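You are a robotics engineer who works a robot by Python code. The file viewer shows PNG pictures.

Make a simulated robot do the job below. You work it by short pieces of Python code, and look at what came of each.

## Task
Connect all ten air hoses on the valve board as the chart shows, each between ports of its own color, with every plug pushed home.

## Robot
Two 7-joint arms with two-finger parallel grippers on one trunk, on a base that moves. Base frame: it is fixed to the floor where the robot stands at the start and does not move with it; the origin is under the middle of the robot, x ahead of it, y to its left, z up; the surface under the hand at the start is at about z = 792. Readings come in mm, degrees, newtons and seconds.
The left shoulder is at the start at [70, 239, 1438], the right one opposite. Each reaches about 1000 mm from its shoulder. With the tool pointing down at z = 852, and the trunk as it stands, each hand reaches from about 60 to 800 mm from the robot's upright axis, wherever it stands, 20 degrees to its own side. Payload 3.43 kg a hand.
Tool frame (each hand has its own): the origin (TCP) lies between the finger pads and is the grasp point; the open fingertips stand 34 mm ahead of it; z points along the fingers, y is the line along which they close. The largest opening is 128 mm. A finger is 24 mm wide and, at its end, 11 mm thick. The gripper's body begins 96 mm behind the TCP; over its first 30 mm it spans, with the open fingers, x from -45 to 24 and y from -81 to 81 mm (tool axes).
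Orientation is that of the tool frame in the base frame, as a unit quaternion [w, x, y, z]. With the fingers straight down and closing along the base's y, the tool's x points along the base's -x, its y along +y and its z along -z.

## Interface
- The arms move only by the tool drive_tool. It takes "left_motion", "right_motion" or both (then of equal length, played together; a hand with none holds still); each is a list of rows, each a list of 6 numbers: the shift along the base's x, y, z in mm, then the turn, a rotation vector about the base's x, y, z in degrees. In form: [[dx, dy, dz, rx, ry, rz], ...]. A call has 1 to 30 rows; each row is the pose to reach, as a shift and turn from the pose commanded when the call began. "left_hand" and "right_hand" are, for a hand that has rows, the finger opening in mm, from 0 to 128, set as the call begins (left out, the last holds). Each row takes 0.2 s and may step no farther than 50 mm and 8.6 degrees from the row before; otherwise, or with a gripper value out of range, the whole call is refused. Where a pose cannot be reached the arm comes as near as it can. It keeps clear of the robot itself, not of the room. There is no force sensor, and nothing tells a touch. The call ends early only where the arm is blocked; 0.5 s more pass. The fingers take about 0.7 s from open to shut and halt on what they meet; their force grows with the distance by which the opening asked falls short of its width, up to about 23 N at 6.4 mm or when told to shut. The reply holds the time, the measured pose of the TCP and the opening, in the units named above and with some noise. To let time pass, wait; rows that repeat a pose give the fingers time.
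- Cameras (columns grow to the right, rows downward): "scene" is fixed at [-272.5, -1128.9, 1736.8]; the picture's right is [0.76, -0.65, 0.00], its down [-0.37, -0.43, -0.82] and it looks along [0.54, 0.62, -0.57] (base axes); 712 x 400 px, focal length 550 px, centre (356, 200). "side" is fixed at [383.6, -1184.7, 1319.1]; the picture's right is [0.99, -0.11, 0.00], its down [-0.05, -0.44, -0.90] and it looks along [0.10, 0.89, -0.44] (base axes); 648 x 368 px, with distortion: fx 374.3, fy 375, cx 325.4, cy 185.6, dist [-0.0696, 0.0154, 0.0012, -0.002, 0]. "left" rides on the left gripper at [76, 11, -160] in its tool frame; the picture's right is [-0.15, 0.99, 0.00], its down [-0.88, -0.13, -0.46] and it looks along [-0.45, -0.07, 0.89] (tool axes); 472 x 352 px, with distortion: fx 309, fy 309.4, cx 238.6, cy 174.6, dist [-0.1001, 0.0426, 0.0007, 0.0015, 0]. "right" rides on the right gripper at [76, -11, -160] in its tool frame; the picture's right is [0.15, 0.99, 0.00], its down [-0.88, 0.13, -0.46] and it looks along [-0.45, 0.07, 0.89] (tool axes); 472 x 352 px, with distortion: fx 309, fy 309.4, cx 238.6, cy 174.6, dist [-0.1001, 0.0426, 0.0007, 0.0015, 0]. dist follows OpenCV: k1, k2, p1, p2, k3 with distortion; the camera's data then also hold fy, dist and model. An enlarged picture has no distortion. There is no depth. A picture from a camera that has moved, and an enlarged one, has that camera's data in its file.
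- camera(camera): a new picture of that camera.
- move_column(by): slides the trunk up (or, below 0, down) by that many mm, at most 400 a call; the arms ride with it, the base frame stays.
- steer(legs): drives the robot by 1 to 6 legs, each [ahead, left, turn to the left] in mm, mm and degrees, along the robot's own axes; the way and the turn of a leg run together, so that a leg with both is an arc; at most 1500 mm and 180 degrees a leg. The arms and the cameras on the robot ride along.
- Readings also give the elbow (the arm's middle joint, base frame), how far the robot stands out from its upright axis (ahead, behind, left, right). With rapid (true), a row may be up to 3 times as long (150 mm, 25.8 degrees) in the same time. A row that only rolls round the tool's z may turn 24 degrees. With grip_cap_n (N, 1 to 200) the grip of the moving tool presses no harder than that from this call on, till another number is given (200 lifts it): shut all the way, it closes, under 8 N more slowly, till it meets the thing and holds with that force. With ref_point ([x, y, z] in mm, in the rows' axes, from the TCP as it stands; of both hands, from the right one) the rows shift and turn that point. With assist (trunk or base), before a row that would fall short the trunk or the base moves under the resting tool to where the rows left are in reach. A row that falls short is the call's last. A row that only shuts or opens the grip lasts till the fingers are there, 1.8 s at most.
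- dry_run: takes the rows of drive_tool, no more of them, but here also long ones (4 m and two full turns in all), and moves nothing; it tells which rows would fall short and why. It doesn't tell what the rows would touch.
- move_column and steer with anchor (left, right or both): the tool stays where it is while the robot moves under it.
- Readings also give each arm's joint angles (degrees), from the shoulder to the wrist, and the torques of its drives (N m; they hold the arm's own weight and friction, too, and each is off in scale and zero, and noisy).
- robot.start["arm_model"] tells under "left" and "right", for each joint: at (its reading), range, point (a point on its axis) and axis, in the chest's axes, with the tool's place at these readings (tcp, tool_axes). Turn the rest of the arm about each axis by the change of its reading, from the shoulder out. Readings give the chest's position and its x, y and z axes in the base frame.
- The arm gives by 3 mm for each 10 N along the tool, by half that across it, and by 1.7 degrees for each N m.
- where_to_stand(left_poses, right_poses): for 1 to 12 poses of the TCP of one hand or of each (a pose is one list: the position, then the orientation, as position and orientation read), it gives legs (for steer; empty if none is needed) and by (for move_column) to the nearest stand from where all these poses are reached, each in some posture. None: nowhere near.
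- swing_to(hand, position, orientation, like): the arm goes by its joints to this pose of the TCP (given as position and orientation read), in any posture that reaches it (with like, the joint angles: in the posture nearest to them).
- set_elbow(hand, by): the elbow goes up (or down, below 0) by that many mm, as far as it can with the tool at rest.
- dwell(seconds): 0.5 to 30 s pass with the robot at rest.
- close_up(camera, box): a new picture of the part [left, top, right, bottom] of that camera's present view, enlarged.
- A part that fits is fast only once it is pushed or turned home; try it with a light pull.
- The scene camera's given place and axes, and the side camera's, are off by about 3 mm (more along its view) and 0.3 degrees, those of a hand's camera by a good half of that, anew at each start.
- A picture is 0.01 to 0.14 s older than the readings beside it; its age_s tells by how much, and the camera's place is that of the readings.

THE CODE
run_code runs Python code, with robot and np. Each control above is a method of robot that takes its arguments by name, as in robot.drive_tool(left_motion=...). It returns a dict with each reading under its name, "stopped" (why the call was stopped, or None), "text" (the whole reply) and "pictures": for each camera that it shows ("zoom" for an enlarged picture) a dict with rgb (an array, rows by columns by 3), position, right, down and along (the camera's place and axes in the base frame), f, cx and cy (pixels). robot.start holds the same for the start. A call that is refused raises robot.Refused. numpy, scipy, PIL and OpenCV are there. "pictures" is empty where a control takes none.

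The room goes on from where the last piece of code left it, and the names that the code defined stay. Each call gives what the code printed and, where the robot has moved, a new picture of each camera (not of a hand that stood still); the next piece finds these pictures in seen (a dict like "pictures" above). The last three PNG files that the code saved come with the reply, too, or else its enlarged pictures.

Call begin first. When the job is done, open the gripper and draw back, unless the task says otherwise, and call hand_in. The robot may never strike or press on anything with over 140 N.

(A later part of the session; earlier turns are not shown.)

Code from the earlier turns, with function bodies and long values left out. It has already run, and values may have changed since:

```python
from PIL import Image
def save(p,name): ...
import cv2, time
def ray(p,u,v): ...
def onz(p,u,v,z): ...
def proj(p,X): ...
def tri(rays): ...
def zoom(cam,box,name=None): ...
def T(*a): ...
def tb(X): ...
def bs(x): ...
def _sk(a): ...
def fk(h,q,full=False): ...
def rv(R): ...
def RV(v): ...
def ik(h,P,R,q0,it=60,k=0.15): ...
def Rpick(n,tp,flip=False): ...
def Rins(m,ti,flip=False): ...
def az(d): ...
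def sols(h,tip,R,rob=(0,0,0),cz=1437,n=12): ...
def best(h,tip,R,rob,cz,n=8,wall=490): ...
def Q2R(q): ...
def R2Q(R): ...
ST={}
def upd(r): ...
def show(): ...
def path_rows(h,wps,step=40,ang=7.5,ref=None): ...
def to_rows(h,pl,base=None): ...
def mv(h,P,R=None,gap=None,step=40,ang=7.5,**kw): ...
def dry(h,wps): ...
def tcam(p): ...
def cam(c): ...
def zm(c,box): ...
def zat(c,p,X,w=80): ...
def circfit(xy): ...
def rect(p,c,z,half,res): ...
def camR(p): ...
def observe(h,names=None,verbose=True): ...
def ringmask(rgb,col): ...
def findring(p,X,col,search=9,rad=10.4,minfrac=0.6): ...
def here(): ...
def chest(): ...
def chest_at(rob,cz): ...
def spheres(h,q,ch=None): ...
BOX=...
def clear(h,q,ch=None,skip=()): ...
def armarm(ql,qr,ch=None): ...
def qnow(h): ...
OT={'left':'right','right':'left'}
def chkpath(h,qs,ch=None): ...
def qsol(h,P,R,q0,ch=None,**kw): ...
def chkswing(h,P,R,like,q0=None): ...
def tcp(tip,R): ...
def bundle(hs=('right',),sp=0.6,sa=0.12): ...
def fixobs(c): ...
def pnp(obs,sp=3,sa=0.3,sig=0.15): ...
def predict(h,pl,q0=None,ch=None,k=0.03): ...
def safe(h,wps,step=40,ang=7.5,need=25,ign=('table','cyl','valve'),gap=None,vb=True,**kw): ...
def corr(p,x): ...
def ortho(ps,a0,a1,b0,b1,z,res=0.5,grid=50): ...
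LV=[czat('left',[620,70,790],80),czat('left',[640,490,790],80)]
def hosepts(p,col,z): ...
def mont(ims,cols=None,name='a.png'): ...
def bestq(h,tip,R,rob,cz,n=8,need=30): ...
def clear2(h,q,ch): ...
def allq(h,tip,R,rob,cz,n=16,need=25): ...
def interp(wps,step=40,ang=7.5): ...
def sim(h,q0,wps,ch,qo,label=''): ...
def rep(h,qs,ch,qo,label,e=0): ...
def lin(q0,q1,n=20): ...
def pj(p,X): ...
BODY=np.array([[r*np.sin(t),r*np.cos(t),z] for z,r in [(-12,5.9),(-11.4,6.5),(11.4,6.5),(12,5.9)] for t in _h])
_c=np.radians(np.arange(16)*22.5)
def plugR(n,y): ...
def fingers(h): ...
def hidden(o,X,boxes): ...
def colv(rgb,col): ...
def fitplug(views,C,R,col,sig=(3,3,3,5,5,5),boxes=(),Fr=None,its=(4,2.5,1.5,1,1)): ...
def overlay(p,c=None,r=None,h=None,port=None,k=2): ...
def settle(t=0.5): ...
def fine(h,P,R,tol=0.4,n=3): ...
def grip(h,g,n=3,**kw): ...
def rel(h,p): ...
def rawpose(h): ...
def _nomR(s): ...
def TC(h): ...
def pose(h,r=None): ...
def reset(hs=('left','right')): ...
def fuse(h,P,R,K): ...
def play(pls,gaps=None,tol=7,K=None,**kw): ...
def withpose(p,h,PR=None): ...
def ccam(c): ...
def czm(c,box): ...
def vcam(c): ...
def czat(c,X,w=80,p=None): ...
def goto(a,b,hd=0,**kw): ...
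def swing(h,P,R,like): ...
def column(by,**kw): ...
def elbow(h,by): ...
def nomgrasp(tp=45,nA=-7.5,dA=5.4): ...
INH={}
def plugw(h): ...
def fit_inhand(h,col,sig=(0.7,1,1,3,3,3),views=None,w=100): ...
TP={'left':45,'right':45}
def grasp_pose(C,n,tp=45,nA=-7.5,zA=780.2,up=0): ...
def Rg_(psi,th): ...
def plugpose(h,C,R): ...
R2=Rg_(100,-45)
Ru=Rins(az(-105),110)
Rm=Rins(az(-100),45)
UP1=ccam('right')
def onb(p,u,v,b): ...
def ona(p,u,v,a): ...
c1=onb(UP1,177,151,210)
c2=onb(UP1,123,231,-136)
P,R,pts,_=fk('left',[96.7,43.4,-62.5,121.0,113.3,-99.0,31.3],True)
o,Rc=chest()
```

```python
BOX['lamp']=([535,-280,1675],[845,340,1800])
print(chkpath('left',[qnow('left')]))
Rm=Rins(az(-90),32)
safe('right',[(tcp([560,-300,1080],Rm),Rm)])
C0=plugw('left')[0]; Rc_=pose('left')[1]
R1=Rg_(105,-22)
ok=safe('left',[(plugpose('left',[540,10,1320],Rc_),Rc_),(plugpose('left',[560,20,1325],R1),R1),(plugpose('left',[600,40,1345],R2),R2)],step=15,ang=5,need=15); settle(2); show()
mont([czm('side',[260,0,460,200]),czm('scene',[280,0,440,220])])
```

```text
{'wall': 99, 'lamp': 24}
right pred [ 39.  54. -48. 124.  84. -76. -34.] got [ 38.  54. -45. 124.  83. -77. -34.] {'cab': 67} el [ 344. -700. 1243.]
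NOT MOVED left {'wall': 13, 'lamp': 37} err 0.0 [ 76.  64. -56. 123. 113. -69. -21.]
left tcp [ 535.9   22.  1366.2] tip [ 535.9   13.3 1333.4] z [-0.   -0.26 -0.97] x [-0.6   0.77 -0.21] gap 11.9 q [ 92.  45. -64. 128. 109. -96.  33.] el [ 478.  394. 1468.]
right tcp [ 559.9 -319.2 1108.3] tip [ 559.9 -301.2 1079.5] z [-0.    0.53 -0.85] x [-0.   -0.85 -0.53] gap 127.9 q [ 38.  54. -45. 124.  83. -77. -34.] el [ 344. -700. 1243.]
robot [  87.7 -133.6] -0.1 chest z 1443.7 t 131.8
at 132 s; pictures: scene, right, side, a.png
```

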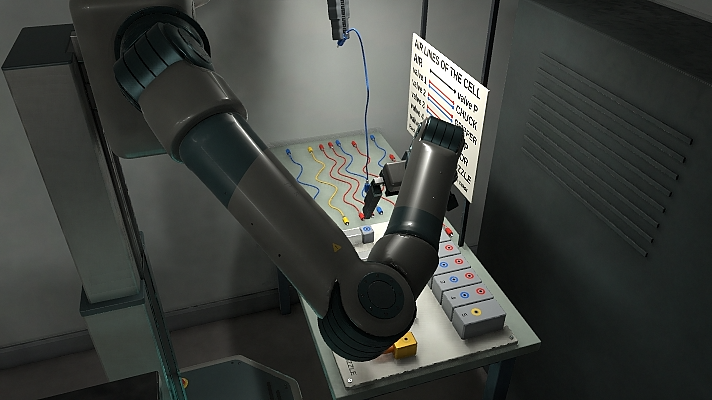

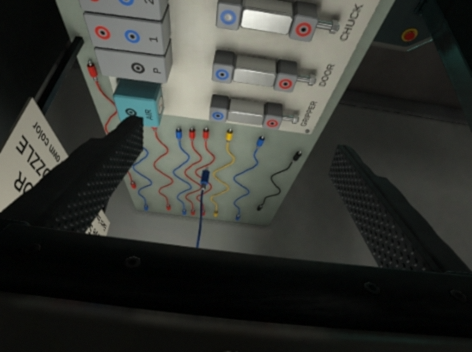

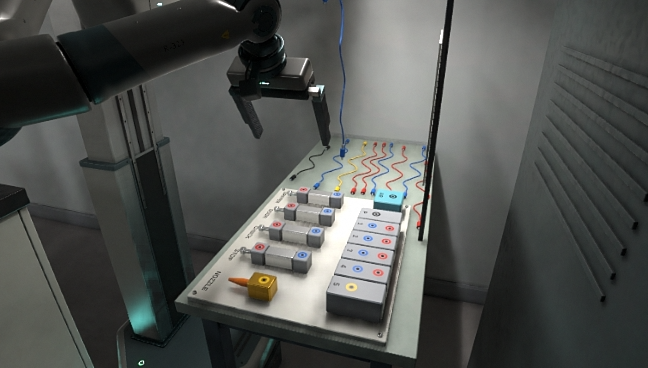

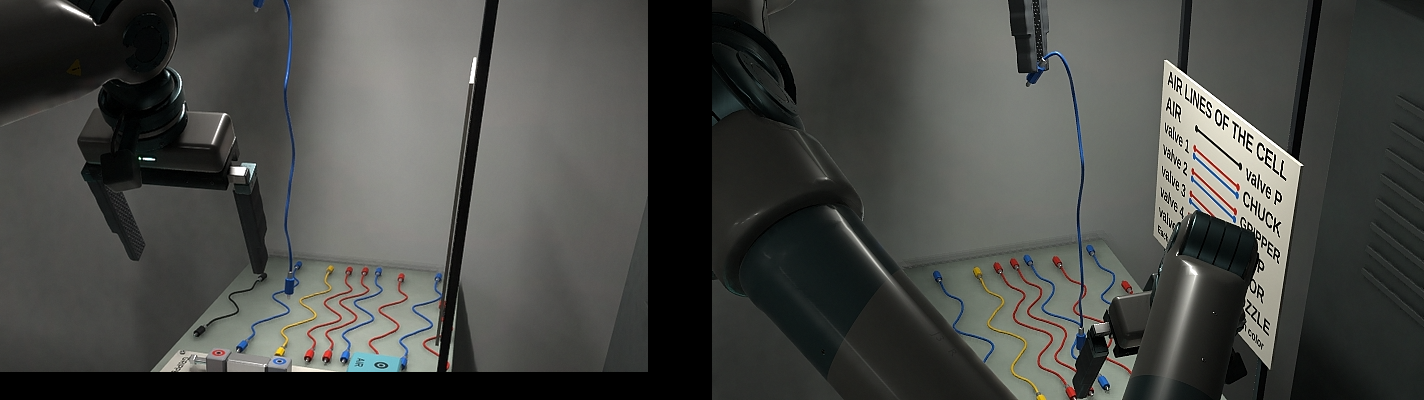

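```python
safe('right',[(tcp([600,-380,1050],Rm),Rm)],gap=40)
ok=safe('left',[(plugpose('left',[545,-10,1320],Rc_),Rc_),(plugpose('left',[570,-30,1325],R1),R1),(plugpose('left',[620,-50,1345],R2),R2)],step=15,ang=5,need=20); settle(2); show()
mont([czm('side',[260,0,460,200]),czm('scene',[280,0,440,220])])
```

```text
right pred [ 36.  58. -44. 111.  90. -75. -51.] got [ 35.  58. -43. 112.  89. -75. -51.] {} el [ 321. -721. 1257.]
left pred [ 79.  51. -59. 122. 103. -68.  -9.] got [ 75.  49. -53. 122. 102. -72.  -9.] {'wall': 71, 'lamp': 31} el [ 454.  412. 1384.]
left tcp [ 615.5  -24.  1369.2] tip [ 619.6  -47.8 1345.2] z [ 0.12 -0.7  -0.71] x [-0.12  0.69 -0.71] gap 11.9 q [ 75.  49. -53. 122. 102. -72.  -9.] el [ 456.  414. 1384.]
right tcp [ 599.6 -398.8 1078.4] tip [ 599.7 -380.7 1049.6] z [ 0.    0.53 -0.85] x [-0.   -0.85 -0.53] gap 39.6 q [ 35.  58. -43. 112.  89. -75. -51.] el [ 320. -721. 1256.]
robot [  87.7 -133.6] -0.1 chest z 1444.1 t 139.0
at 139 s; pictures: scene, right, left, side, a.png
```

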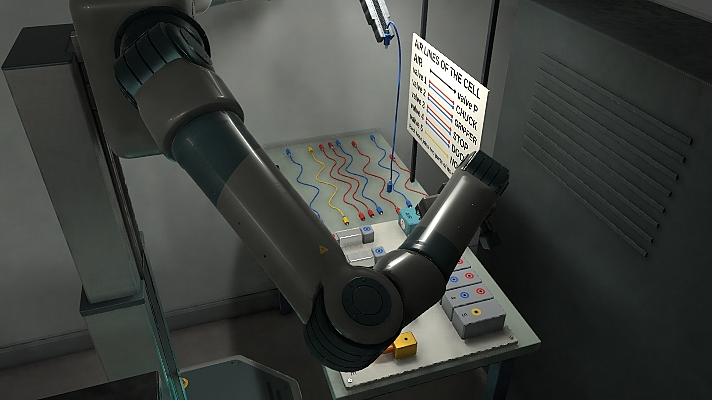

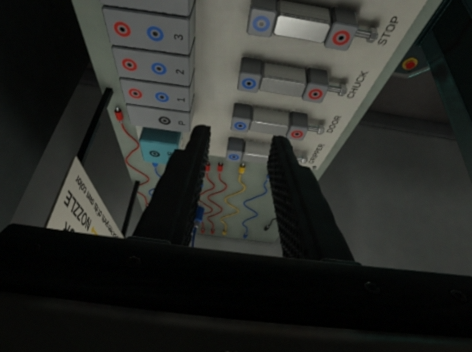

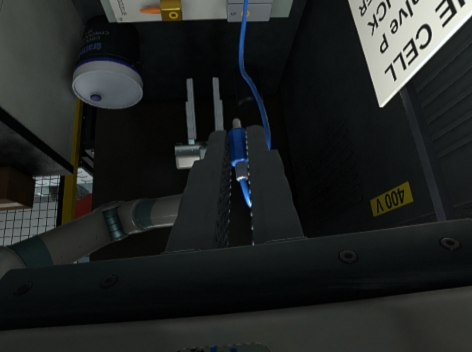

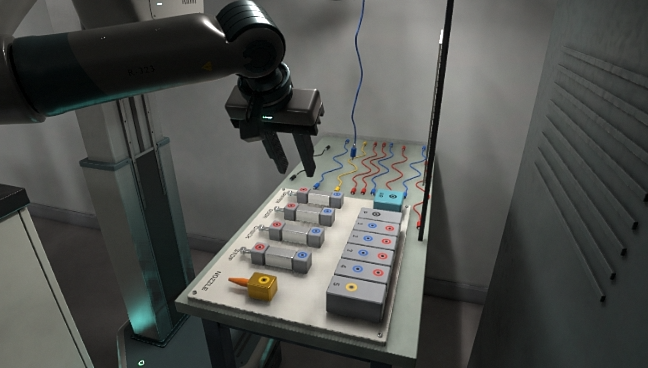

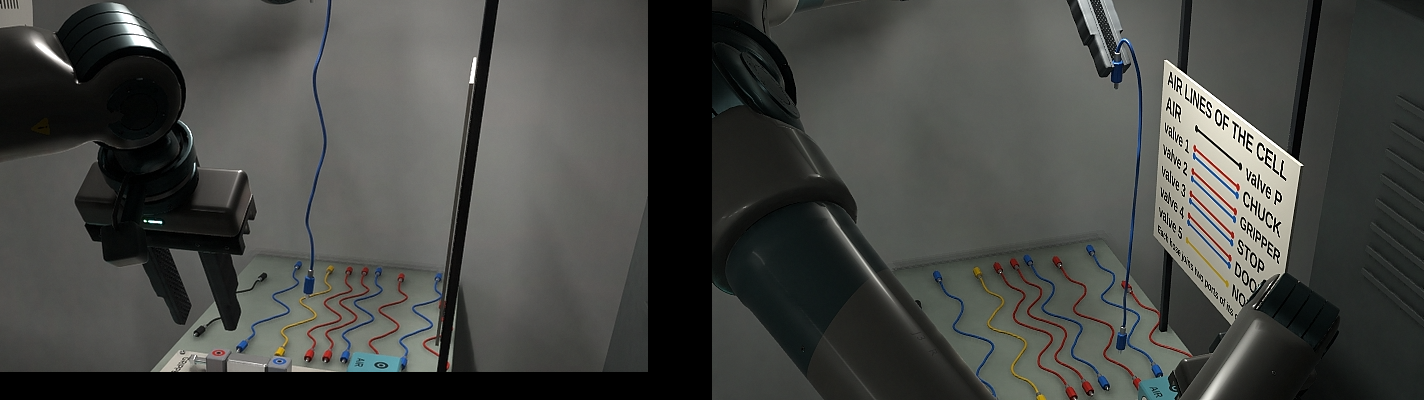

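```python
def blobs(p,col,X,thr=0.13):
    sc=p['f']/((X-p['position'])@p['along']); v=colv(p['rgb'],col)
    m=(v>thr).astype(np.uint8) if col!='k' else (p['rgb'].astype(int).sum(2)<thr).astype(np.uint8)
    k=max(3,int(round(7*sc))); m=cv2.morphologyEx(m,cv2.MORPH_OPEN,cv2.getStructuringElement(cv2.MORPH_ELLIPSE,(k,k)))
    n,lab,st,cen=cv2.connectedComponentsWithStats(m)
    return [(cen[i],st[i,4]/sc**2) for i in range(1,n) if 120<st[i,4]/sc**2<520]
def findhang(X,col,cams=('side','scene'),w=118,rad=70):
    X=np.array(X,float); ps=[czat(c,X,w) for c in cams]; best=None
    for b0,_ in blobs(ps[0],col,X):
        for b1,_ in blobs(ps[1],col,X):
            Y,e=tri([ray(ps[0],*b0),ray(ps[1],*b1)]); d=np.linalg.norm(Y-X)
            if d<rad and (best is None or e[0]+d/30<best[0]): best=(e[0]+d/30,Y,e[0])
    return (best[1],best[2],ps) if best else (None,None,ps)
for i in range(6):
    Y,e,ps=findhang([635,-85,940],'b'); print(ST['t'],Y,e); settle(0.7 if i<4 else 5)
mont(ps)
```

```text
139.0 [635.68 -74.36 969.99] 0.1165673750865923
140.4 [637.28 -75.22 969.25] 0.3560484692967165
141.1 [637.92 -75.69 969.29] 0.38970411017966633
141.8 [637.92 -75.7  969.28] 0.39218904471544946
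142.5 [637.9  -75.82 969.37] 0.43733868176282154
147.5 [637.93 -75.75 969.29] 0.4131640367925813
at 152 s; pictures: scene, side, a.png
```

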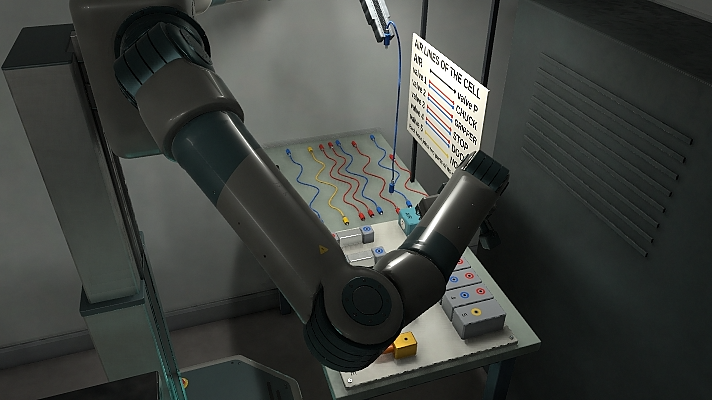

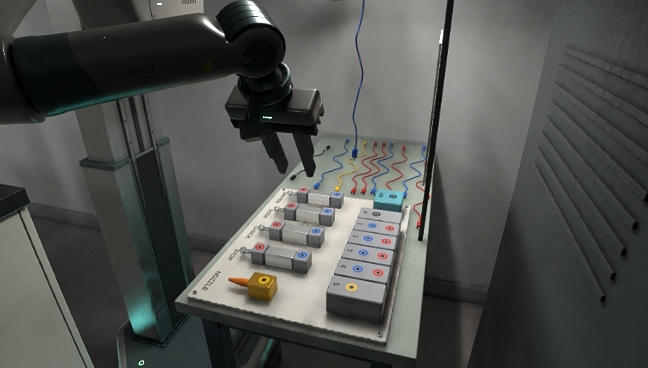

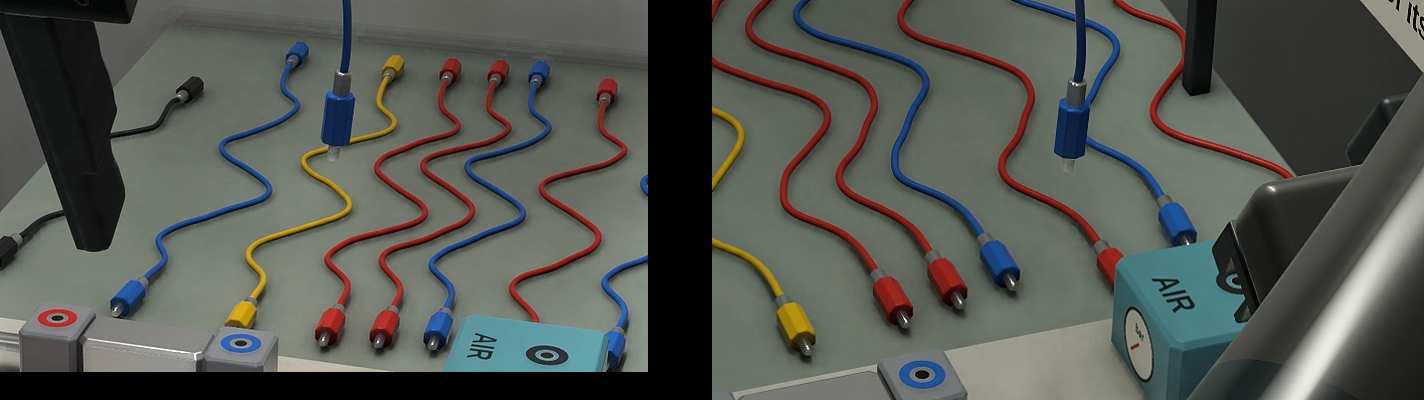

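```python
def fithang(ps,Y,col,R0=None,boxes=(),sig=(3,3,3,10,10,30)):
    best=None
    for roll in ([0,20,40] if R0 is None else [0]):
        Rg=(plugR([0,0,-1],[1,0,0]) if R0 is None else R0)@RV([0,0,roll])
        C,Rg,info=fitplug(ps,Y,Rg,col,sig=sig,boxes=boxes,its=(3,2,1.5,1,1))
        if best is None or info['med']<best[2]['med']: best=(C,Rg,info)
    return best
C,Rg,info=fithang(ps,Y,'b'); print(C,Rg[:,2],info)
TP['right']=60
GR={'left':dict(tp=45,nA=-7.5,dA=5.4),'right':dict(tp=60,nA=-4,dA=13.4)}
def airgrasp(h,C,n,m):
    c0,r0=nomgrasp(**GR[h]); y=Rins(m,30)[:,1]
    R=plugR(n,y)@r0.T
    return C-R@c0,R
P,R=airgrasp('right',C,Rg[:,2],az(-90)); print(P,R[:,2])
ok=safe('right',[(P+[0,-120,0],R),(P+[0,-45,0],R)],gap=34,step=25); settle()
ps=[czat('right',C,110),czat('side',C,108),czat('scene',C,118)]
C1,Rg1,info=fithang(ps[:1],C,'b',Rg,boxes=fingers('right')); print(C1,Rg1[:,2],info)
mont([overlay(ps[0],C,Rg,'right',k=1),overlay(ps[1],C,Rg,k=1),overlay(ps[2],C,Rg,k=1)])
```

```text
[638.12 -75.01 970.47] [-0.07 -0.04 -1.  ] {'x': array([ 0.76, -0.07, -1.19,  2.6 , -4.1 , 19.99]), 'sd': array([0.07, 0.03, 0.07, 0.31, 0.59, 0.87]), 'n': [117, 112], 'med': np.float64(0.05), 'inl': np.float64(0.91)}
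[640.17 -87.92 998.37] [-0.06  0.47 -0.88]
right pred [ 46.  24. -62.  97.  68. -77. -30.] got [ 44.  23. -59.  97.  67. -80. -31.] {'chart': 83, 'post1': 92} el [ 454. -514. 1163.]
[639.31 -83.39 976.89] [-0.07 -0.13 -0.99] {'x': array([-6.15,  6.09, -6.15, -3.67, -3.43, 13.69]), 'sd': array([0.78, 0.73, 0.69, 1.7 , 1.4 , 2.99]), 'n': [112], 'med': np.float64(0.1), 'inl': np.float64(0.7)}
at 157 s; pictures: scene, right, side
```

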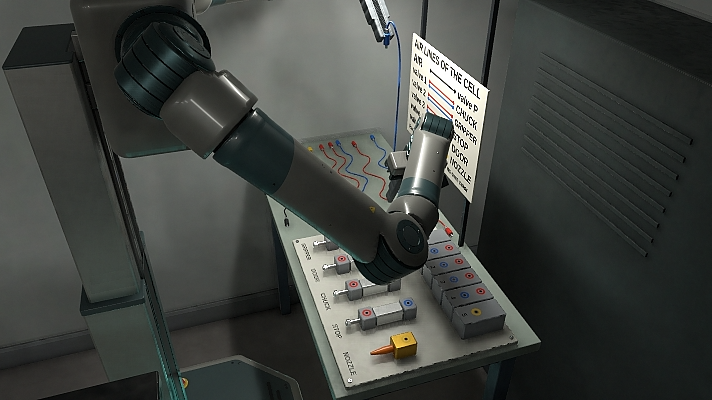

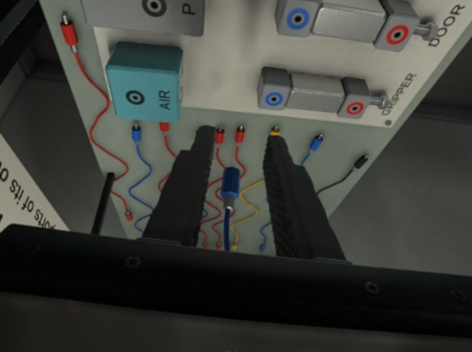

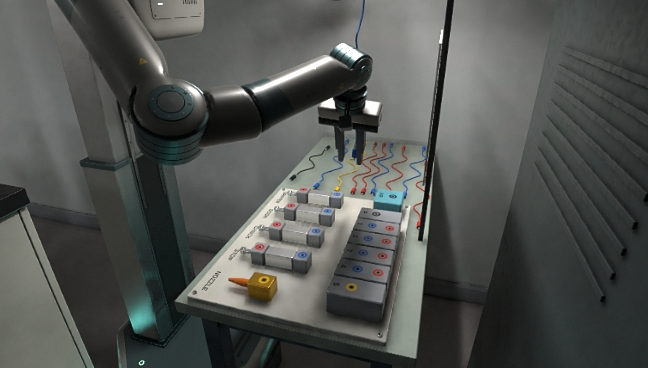

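```python
settle(1)
ps=[czat('right',C,110),czat('side',C,108)]
C1,Rg1,info=fithang(ps,C,'b',None,boxes=fingers('right')); print(C1,Rg1[:,2],info)
mont([overlay(ps[0],C1,Rg1,'right',k=2),overlay(ps[1],C1,Rg1,'right',k=2)[:,200:1100]])
```

```text
[638.5  -76.4  971.28] [-0.06 -0.1  -0.99] {'x': array([-1.39,  0.37, -0.81,  3.55, -5.7 , -4.63]), 'sd': array([0.34, 0.06, 0.19, 0.32, 1.31, 2.38]), 'n': [114, 67], 'med': np.float64(0.18), 'inl': np.float64(0.69)}
at 158 s; pictures: scene, side, a.png
```

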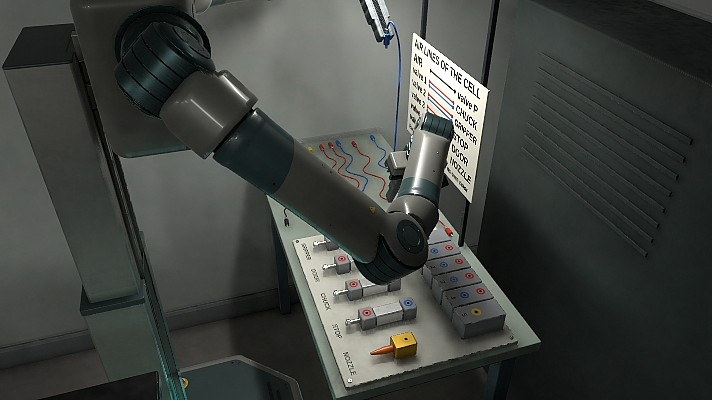

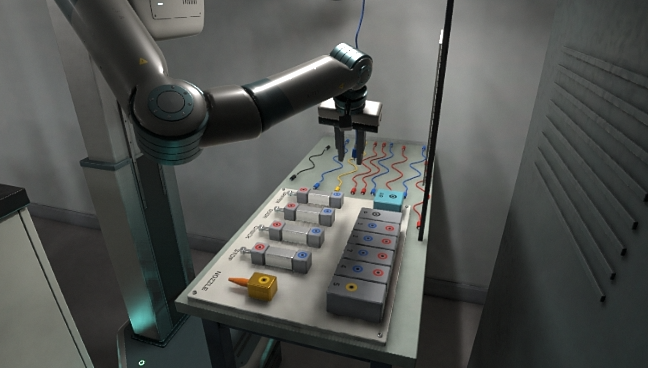

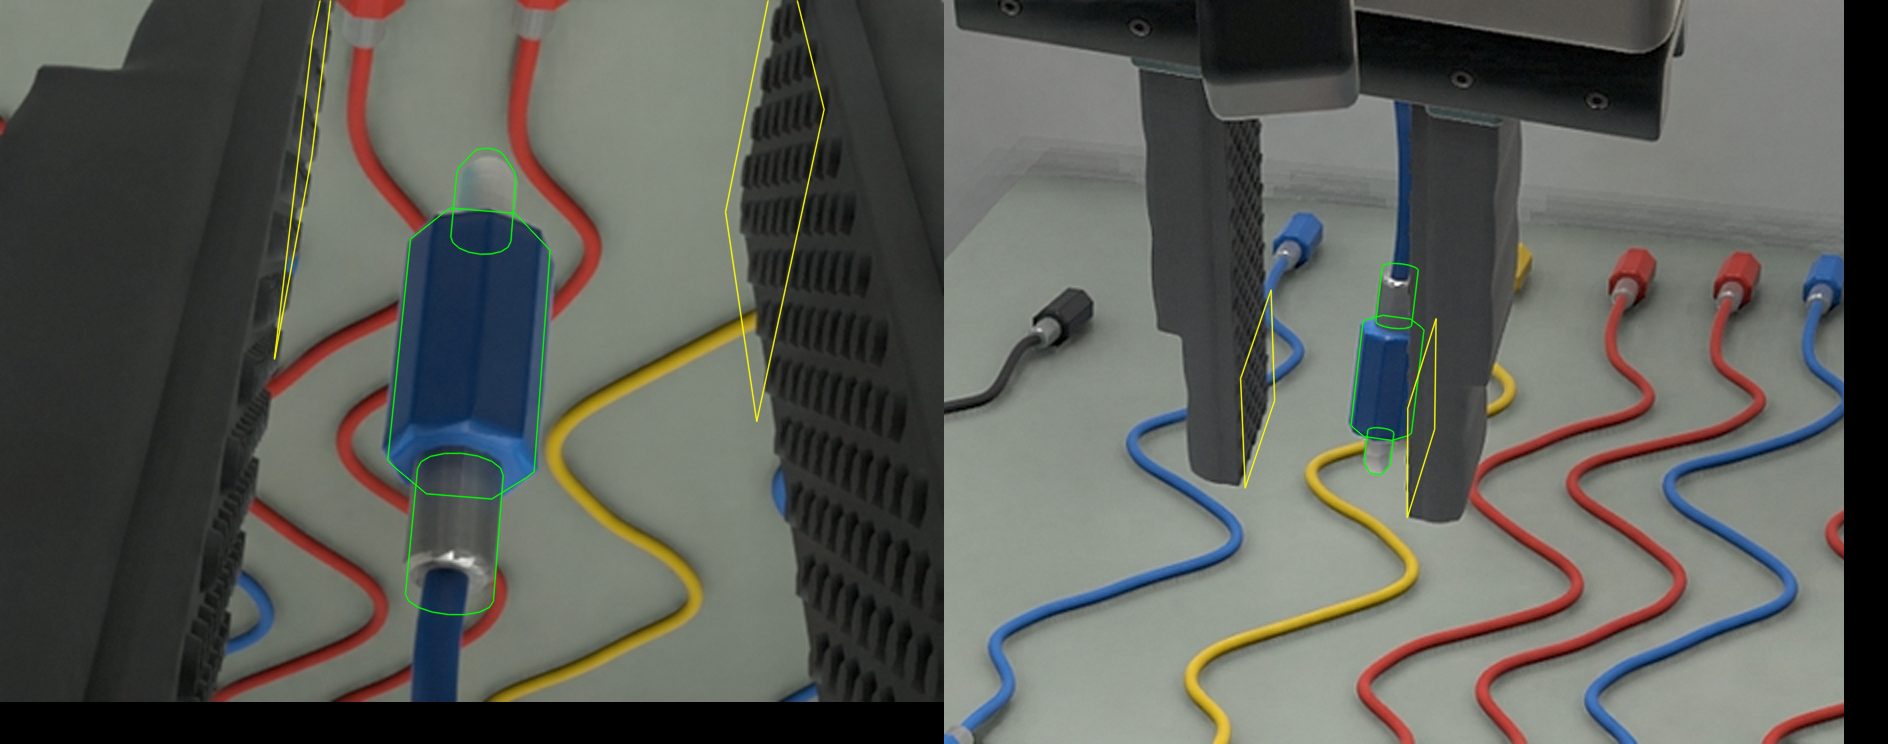

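```python
C1,Rg1,info=fitplug(ps[:1],C,Rg,'b',sig=(.8,.8,.8,.5,.5,10),boxes=fingers('right')); print(C1,Rg1[:,2],info)
P,R=airgrasp('right',C1,Rg1[:,2],az(-90))
mv('right',P,R,step=12); settle(1)
z=czat('right',C1,110)
C2,Rg2,info=fitplug([z],C1,Rg1,'b',sig=(.8,.8,.8,.5,.5,10),boxes=fingers('right')); print(C2,Rg2[:,2],info)
o1=overlay(z,C2,Rg2,'right')
P2,R2_=airgrasp('right',C2,Rg2[:,2],az(-90)); print(P2-pose('right')[0])
d=P2-pose('right')[0]
if np.linalg.norm(d)>0.7: mv('right',P2,pose('right')[1],K=0)
P,R=pose('right'); INH['right']=((C2-P)@R,R.T@Rg2)
grip('right',16,2); grip('right',0); settle(); print(ST['right_finger_gap'])
z=czat('right',C1,110); mont([o1,overlay(z,*plugw('right'),'right')])
```

```text
[638.67 -77.41 972.13] [-0.07 -0.05 -1.  ] {'x': array([-1.61,  1.9 , -1.59, -0.48, -0.05, 16.03]), 'sd': array([0.41, 0.38, 0.37, 0.41, 0.38, 2.47]), 'n': [113], 'med': np.float64(0.31), 'inl': np.float64(0.49)}
[638.56 -77.65 972.46] [-0.06 -0.05 -1.  ] {'x': array([-0.25,  0.14, -0.31, -0.5 ,  0.52,  5.98]), 'sd': array([0.26, 0.43, 0.41, 0.43, 0.33, 1.99]), 'n': [111], 'med': np.float64(0.3), 'inl': np.float64(0.5)}
[-0.45  0.05  0.98]
12.7
at 163 s; pictures: scene, right, side, a.png
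```

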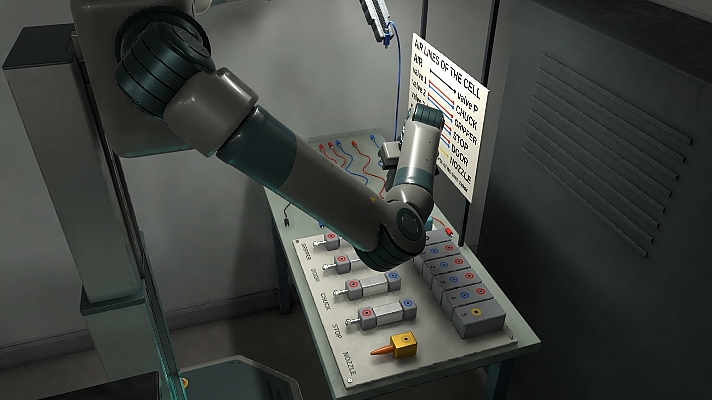

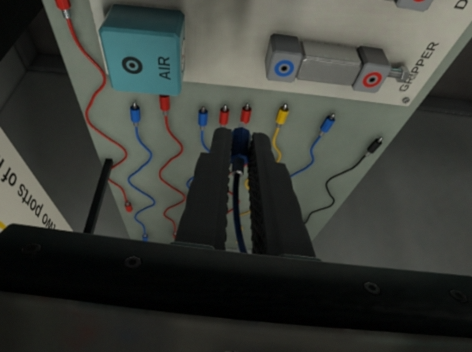

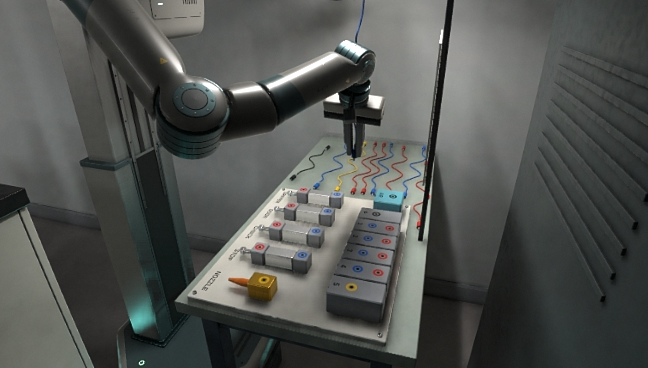

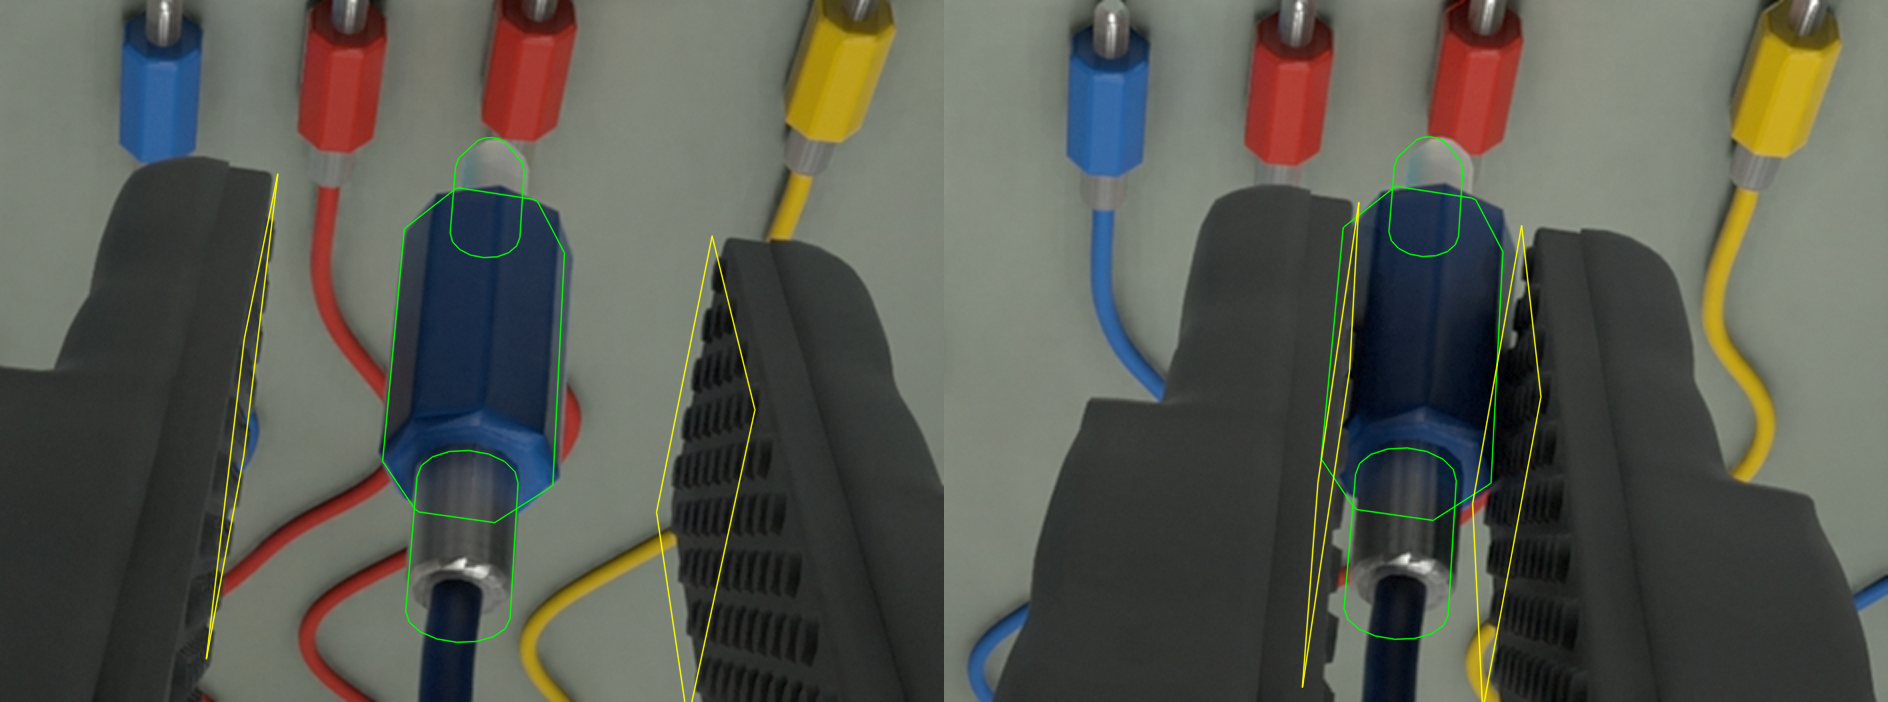

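```python
_h=np.radians(np.arange(8)*45+22.5)
def setbody(af=13,L=24,ch=0.6):
    global BODY
    r=af/2/np.cos(np.pi/8); BODY=np.array([[q*np.sin(t),q*np.cos(t),z] for z,q in [(-L/2,r-ch),(-L/2+ch,r),(L/2-ch,r),(L/2,r-ch)] for t in _h])
FERR=np.array([[r*np.sin(t),r*np.cos(t),z] for z,r in [(-12,3.9),(-22,3.9)] for t in _c])
for af,L,ch_ in [(13,24,.6),(13,24,.3),(13,24,1),(12.8,24,.6),(13.2,24,.6),(13,23.6,.6),(13,24.4,.6)]:
    setbody(af,L,ch_); out=[]
    for p,c0 in [(LV[0],[609.2,66.5,786.5]),(LV[0],[639.5,72.8,786.5]),(LV[1],[607,510,786.5])]:
        c_,r_,i_=fitplug([p],c0,plugR([0,-1,0],[1,0,0]),'r',sig=(4,4,4,5,.01,.01)); out.append((c_.round(1).tolist(),i_['med'],i_['inl']))
    print(af,L,ch_,out)
setbody()
def fithang(ps,Y,col,R0=None,boxes=(),sig=(3,3,3,10,10,30)):
    best=None
    for roll in ([0,15,30] if R0 is None else [0]):
        Rg=(plugR([0,0,-1],[1,0,0]) if R0 is None else R0)@RV([0,0,roll])
        C,Rg,info=fitplug(ps,Y,Rg,col,sig=sig,boxes=boxes,its=(3,2,1.5,1,1))
        if best is None or info['med']<best[2]['med']: best=(C,Rg,info)
    return best
C1,Rg1,info=fithang(ps,C,'b',None); print(C1,Rg1[:,2],info)
mont([overlay(ps[0],C1,Rg1,None,k=2),overlay(ps[1],C1,Rg1,None,k=2)[:,200:1100]])
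```

```text
13 24 0.6 [([609.0, 64.1, 775.5], np.float64(0.0), np.float64(0.94)), ([640.2, 69.1, 770.9], np.float64(0.04), np.float64(0.94)), ([606.4, 507.1, 778.8], np.float64(0.05), np.float64(0.92))]
13 24 0.3 [([609.0, 64.0, 774.7], np.float64(0.06), np.float64(0.91)), ([640.2, 69.1, 770.7], np.float64(0.04), np.float64(0.93)), ([606.3, 509.8, 774.5], np.float64(0.08), np.float64(0.9))]
13 24 1 [([609.0, 64.3, 776.4], np.float64(0.01), np.float64(0.97)), ([640.1, 69.0, 771.3], np.float64(0.04), np.float64(0.96)), ([606.5, 503.6, 784.5], np.float64(0.06), np.float64(0.85))]
12.8 24 0.6 [([609.1, 66.0, 781.2], np.float64(0.05), np.float64(0.93)), ([639.9, 71.1, 777.4], np.float64(0.05), np.float64(0.95)), ([606.5, 505.7, 781.0], np.float64(0.06), np.float64(0.93))]
13.2 24 0.6 [([608.9, 62.3, 769.9], np.float64(0.06), np.float64(0.94)), ([640.4, 67.3, 765.4], np.float64(0.03), np.float64(0.95)), ([606.3, 508.5, 776.5], np.float64(0.04), np.float64(0.87))]
13 23.6 0.6 [([609.0, 63.9, 775.4], np.float64(0.01), np.float64(0.95)), ([640.2, 68.7, 770.6], np.float64(0.04), np.float64(0.96)), ([606.5, 504.7, 782.7], np.float64(0.03), np.float64(0.86))]
13 24.4 0.6 [([609.0, 64.3, 775.6], np.float64(0.01), np.float64(0.92)), ([640.1, 69.4, 771.3], np.float64(0.04), np.float64(0.94)), ([606.3, 509.3, 775.2], np.float64(0.04), np.float64(0.92))]
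[638.36 -73.98 970.38] [-0.07 -0.08 -0.99] {'x': array([ 1.03,  0.24,  0.09,  3.9 , -4.93,  5.88]), 'sd': array([0.39, 0.06, 0.22, 0.36, 1.67, 1.31]), 'n': [119, 94], 'med': np.float64(0.15), 'inl': np.float64(0.69)}
at 163 s; pictures: a.png
```

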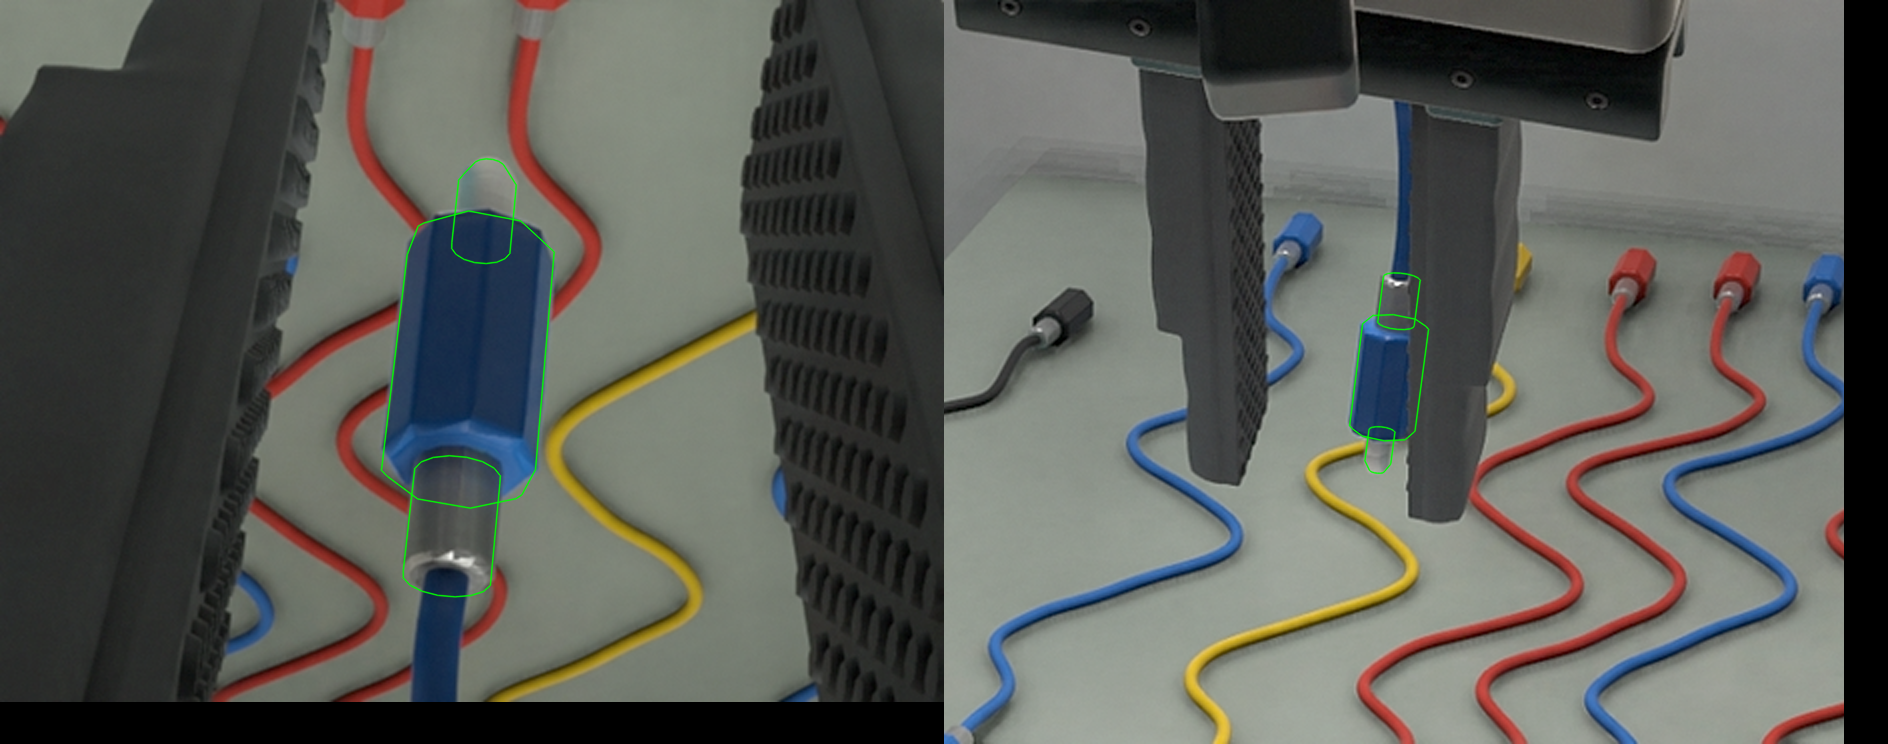

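```python
setbody(12.62,24,0.9); ZP=786.4
GR={'left':dict(tp=45,nA=-7.5,dA=6.0),'right':dict(tp=60,nA=-4,dA=13.4)}
t,_=TC('right'); c,r=INH['right']; c=c+(c-t)/np.linalg.norm(c-t)*2.7; INH['right']=(c,r)
def fit_inhand(h,col,sig=(0.5,.6,1,.01,.01,5),w=90,vb=True):
    C,Rg=plugw(h); z=czat(h,C,w); P,R=pose(h)
    C,Rg,info=fitplug([z],C,Rg,col,sig=sig,boxes=fingers(h),its=(2,1.5,1,1))
    INH[h]=((C-P)@R,R.T@Rg); c0,r0=nomgrasp(**GR[h])
    if vb: print('inhand',h,'d',((INH[h][0]-c0)@r0).round(2),'rot',np.degrees(rv(r0.T@INH[h][1])).round(1),info['n'],info['med'],info['inl'])
    return overlay(z,C,Rg,h)
INH['left']=nomgrasp(**GR['left'])
def upright(h,m):
    c,r=INH[h]; n=r[:,2]; y=np.array([0,1.,0]); Rw=plugR([0,0,-1],Rins(az(m),30)[:,1]); return Rw@plugR(n,y).T
def at(h,C,m):
    R=upright(h,m); return (plugpose(h,C,R),R)
def safe2(wl,wr,step=25,ang=6,need=20,gaps=None,ign=('table','cyl','valve')):
    pls={'left':[],'right':[]}; cur={h:pose(h) for h in pls}
    for a,b in zip(wl,wr):
        tg={'left':a or cur['left'],'right':b or cur['right']}
        n=max(len(interp([cur[h],tg[h]],step,ang)) for h in pls)
        for h in pls:
            w=rv(tg[h][1]@cur[h][1].T); pls[h]+=[(cur[h][0]+(tg[h][0]-cur[h][0])*i/n,RV(np.degrees(w*i/n))@cur[h][1]) for i in range(1,n+1)]
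        cur=tg
    ql,el=predict('left',pls['left']); qr,er=predict('right',pls['right']); m={}
    for a,b in zip(ql,qr):
        c={'L'+k:v for k,v in clear('left',a,skip=ign).items()}; c.update({'R'+k:v for k,v in clear('right',b,skip=ign).items()}); c['arm']=armarm(a,b)
        for k in c: m[k]=min(m.get(k,1e9),c[k])
    m={k:round(v) for k,v in m.items() if v<80}
    if any(v<need for v in m.values()) or max(el,er)>3: print('NOT MOVED',m,round(el,1),round(er,1),ql[-1].round(),qr[-1].round()); return False
    ok=play(pls,gaps); print(m,qnow('left').round(),qnow('right').round()); return ok
ok=safe2([at('left',[590,-60,1150],100),at('left',[584,-110,960],100)],[at('right',[690,-90,980],-90),at('right',[705,-120,960],-90)],step=20); settle(1)
mont([fit_inhand('left','b'),fit_inhand('right','b')])
save(czm('side',[270,110,440,260]),'b.png')
```

```text
{'Lwall': 63, 'Rchart': 25, 'Rpost1': 34, 'arm': 64} [ 38.  42. -70. 112.  65. -45. -22.] [ 46.  21. -57.  85.  68. -75. -42.]
inhand left d [ 0.1  -0.73  0.53] rot [ 0.   0.  -0.8] [21] 0.04 1.0
inhand right d [-1.97  0.36  2.1 ] rot [   0.4    1.  -112.5] [22] 0.03 1.0
at 168 s; pictures: scene, right, left, side, a.png, b.png
```

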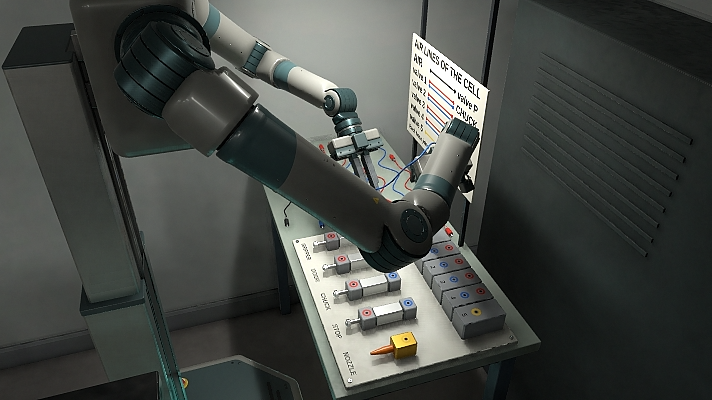

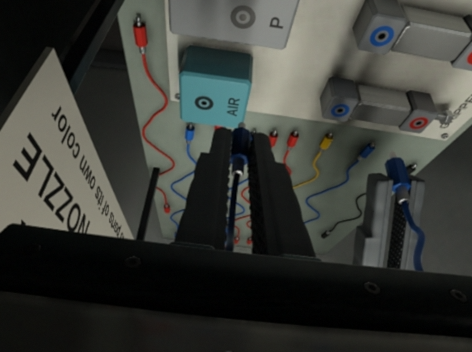

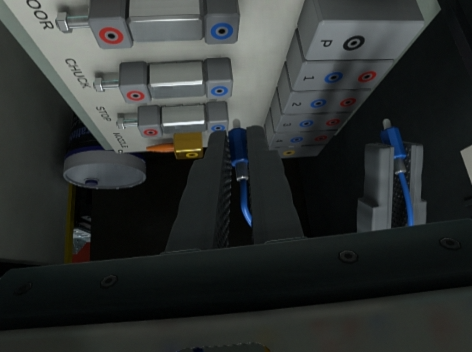

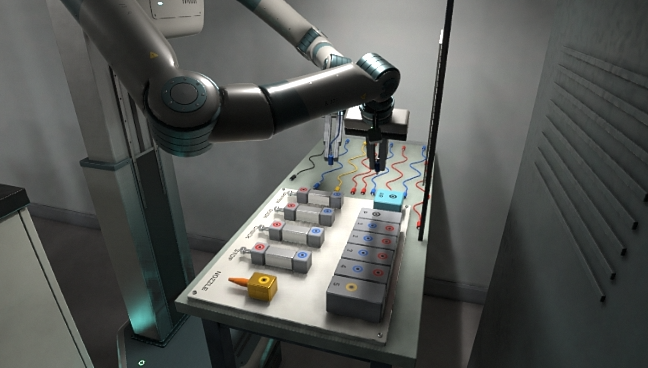

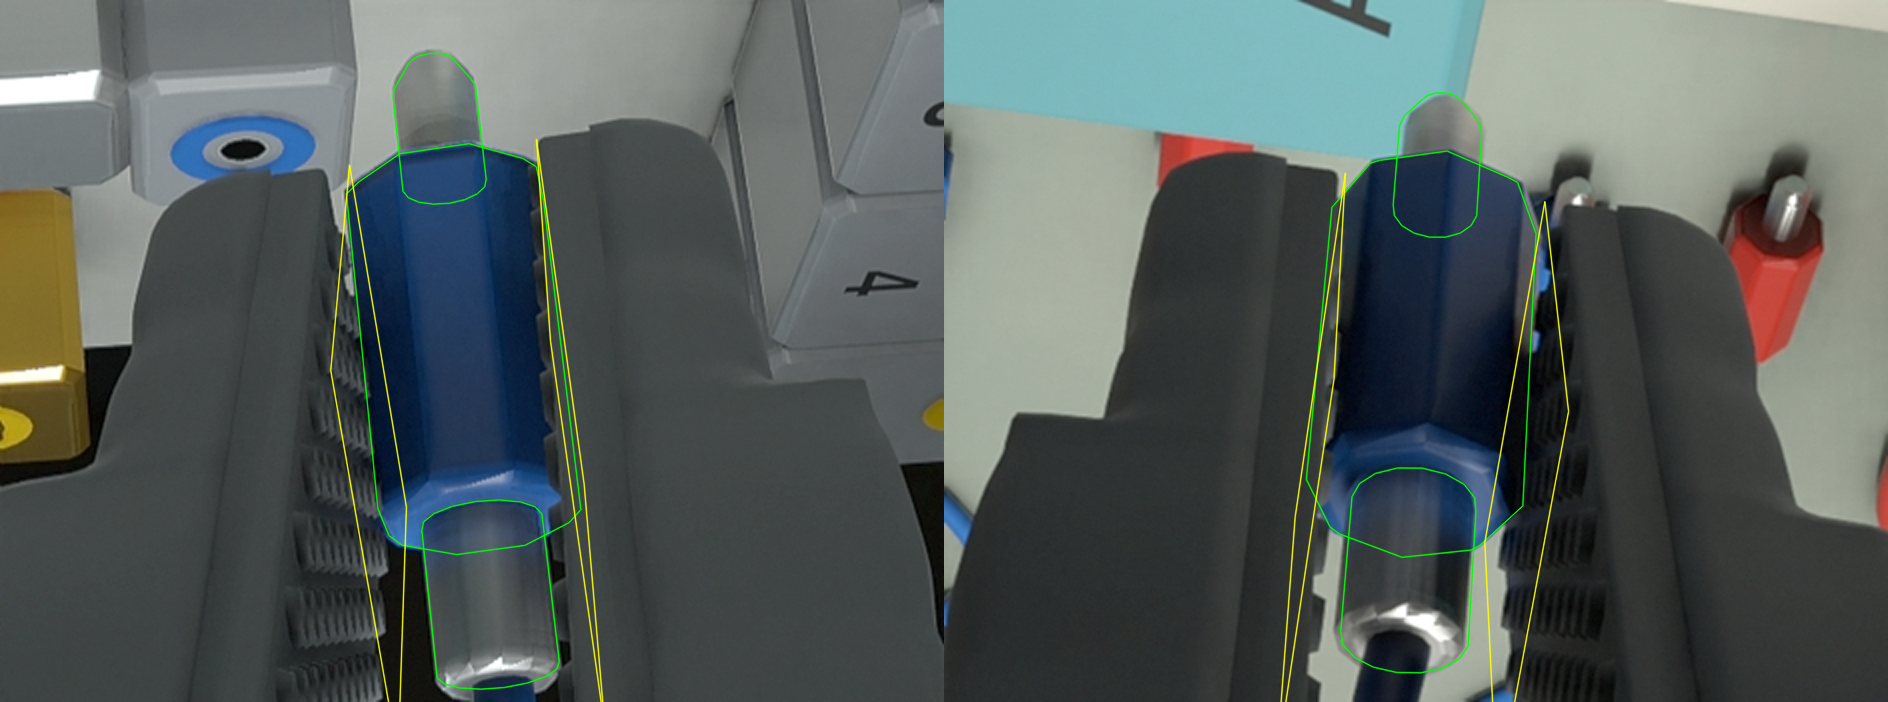

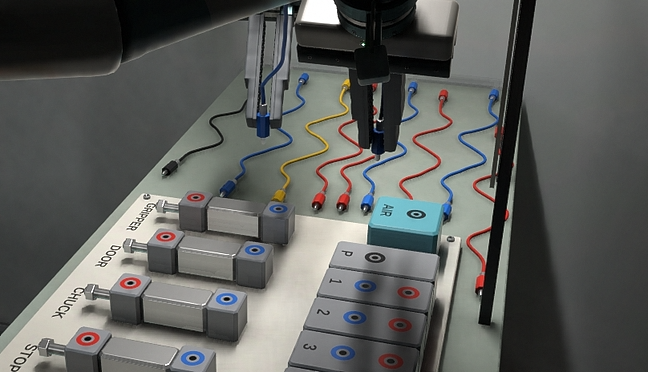

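```python
save(czm('scene',[330,110,470,230]),'b.png')
ims=[]
for h in ['left','right']:
    C,Rg=plugw(h); z=czat(OT[h],C,80); z0=czat(h,C,90)
    C1,Rg1,info=fitplug([z,z0],C,Rg,'b',sig=(2,2,2,5,5,10),boxes=fingers(h)); print(h,C,C1,Rg1[:,2],info)
    ims.append(overlay(z,C,Rg,h))
mont(ims)
```

```text
left [ 584.49 -110.39  958.3 ] [ 584.08 -109.3   958.91] [ 0.01  0.01 -1.  ] {'x': array([ 1.15, -0.19, -0.61, -0.41,  0.59, -0.48]), 'sd': array([0.18, 0.12, 0.06, 1.3 , 2.12, 2.42]), 'n': [67, 21], 'med': np.float64(0.05), 'inl': np.float64(0.97)}
right [ 704.43 -119.8   960.13] [ 704.16 -119.84  959.84] [-0.02  0.04 -1.  ] {'x': array([-0.26, -0.07,  0.29,  2.7 , -0.16, -8.75]), 'sd': array([0.07, 0.18, 0.09, 2.16, 0.47, 1.17]), 'n': [86, 23], 'med': np.float64(0.05), 'inl': np.float64(0.95)}
at 168 s; pictures: b.png, a.png
```

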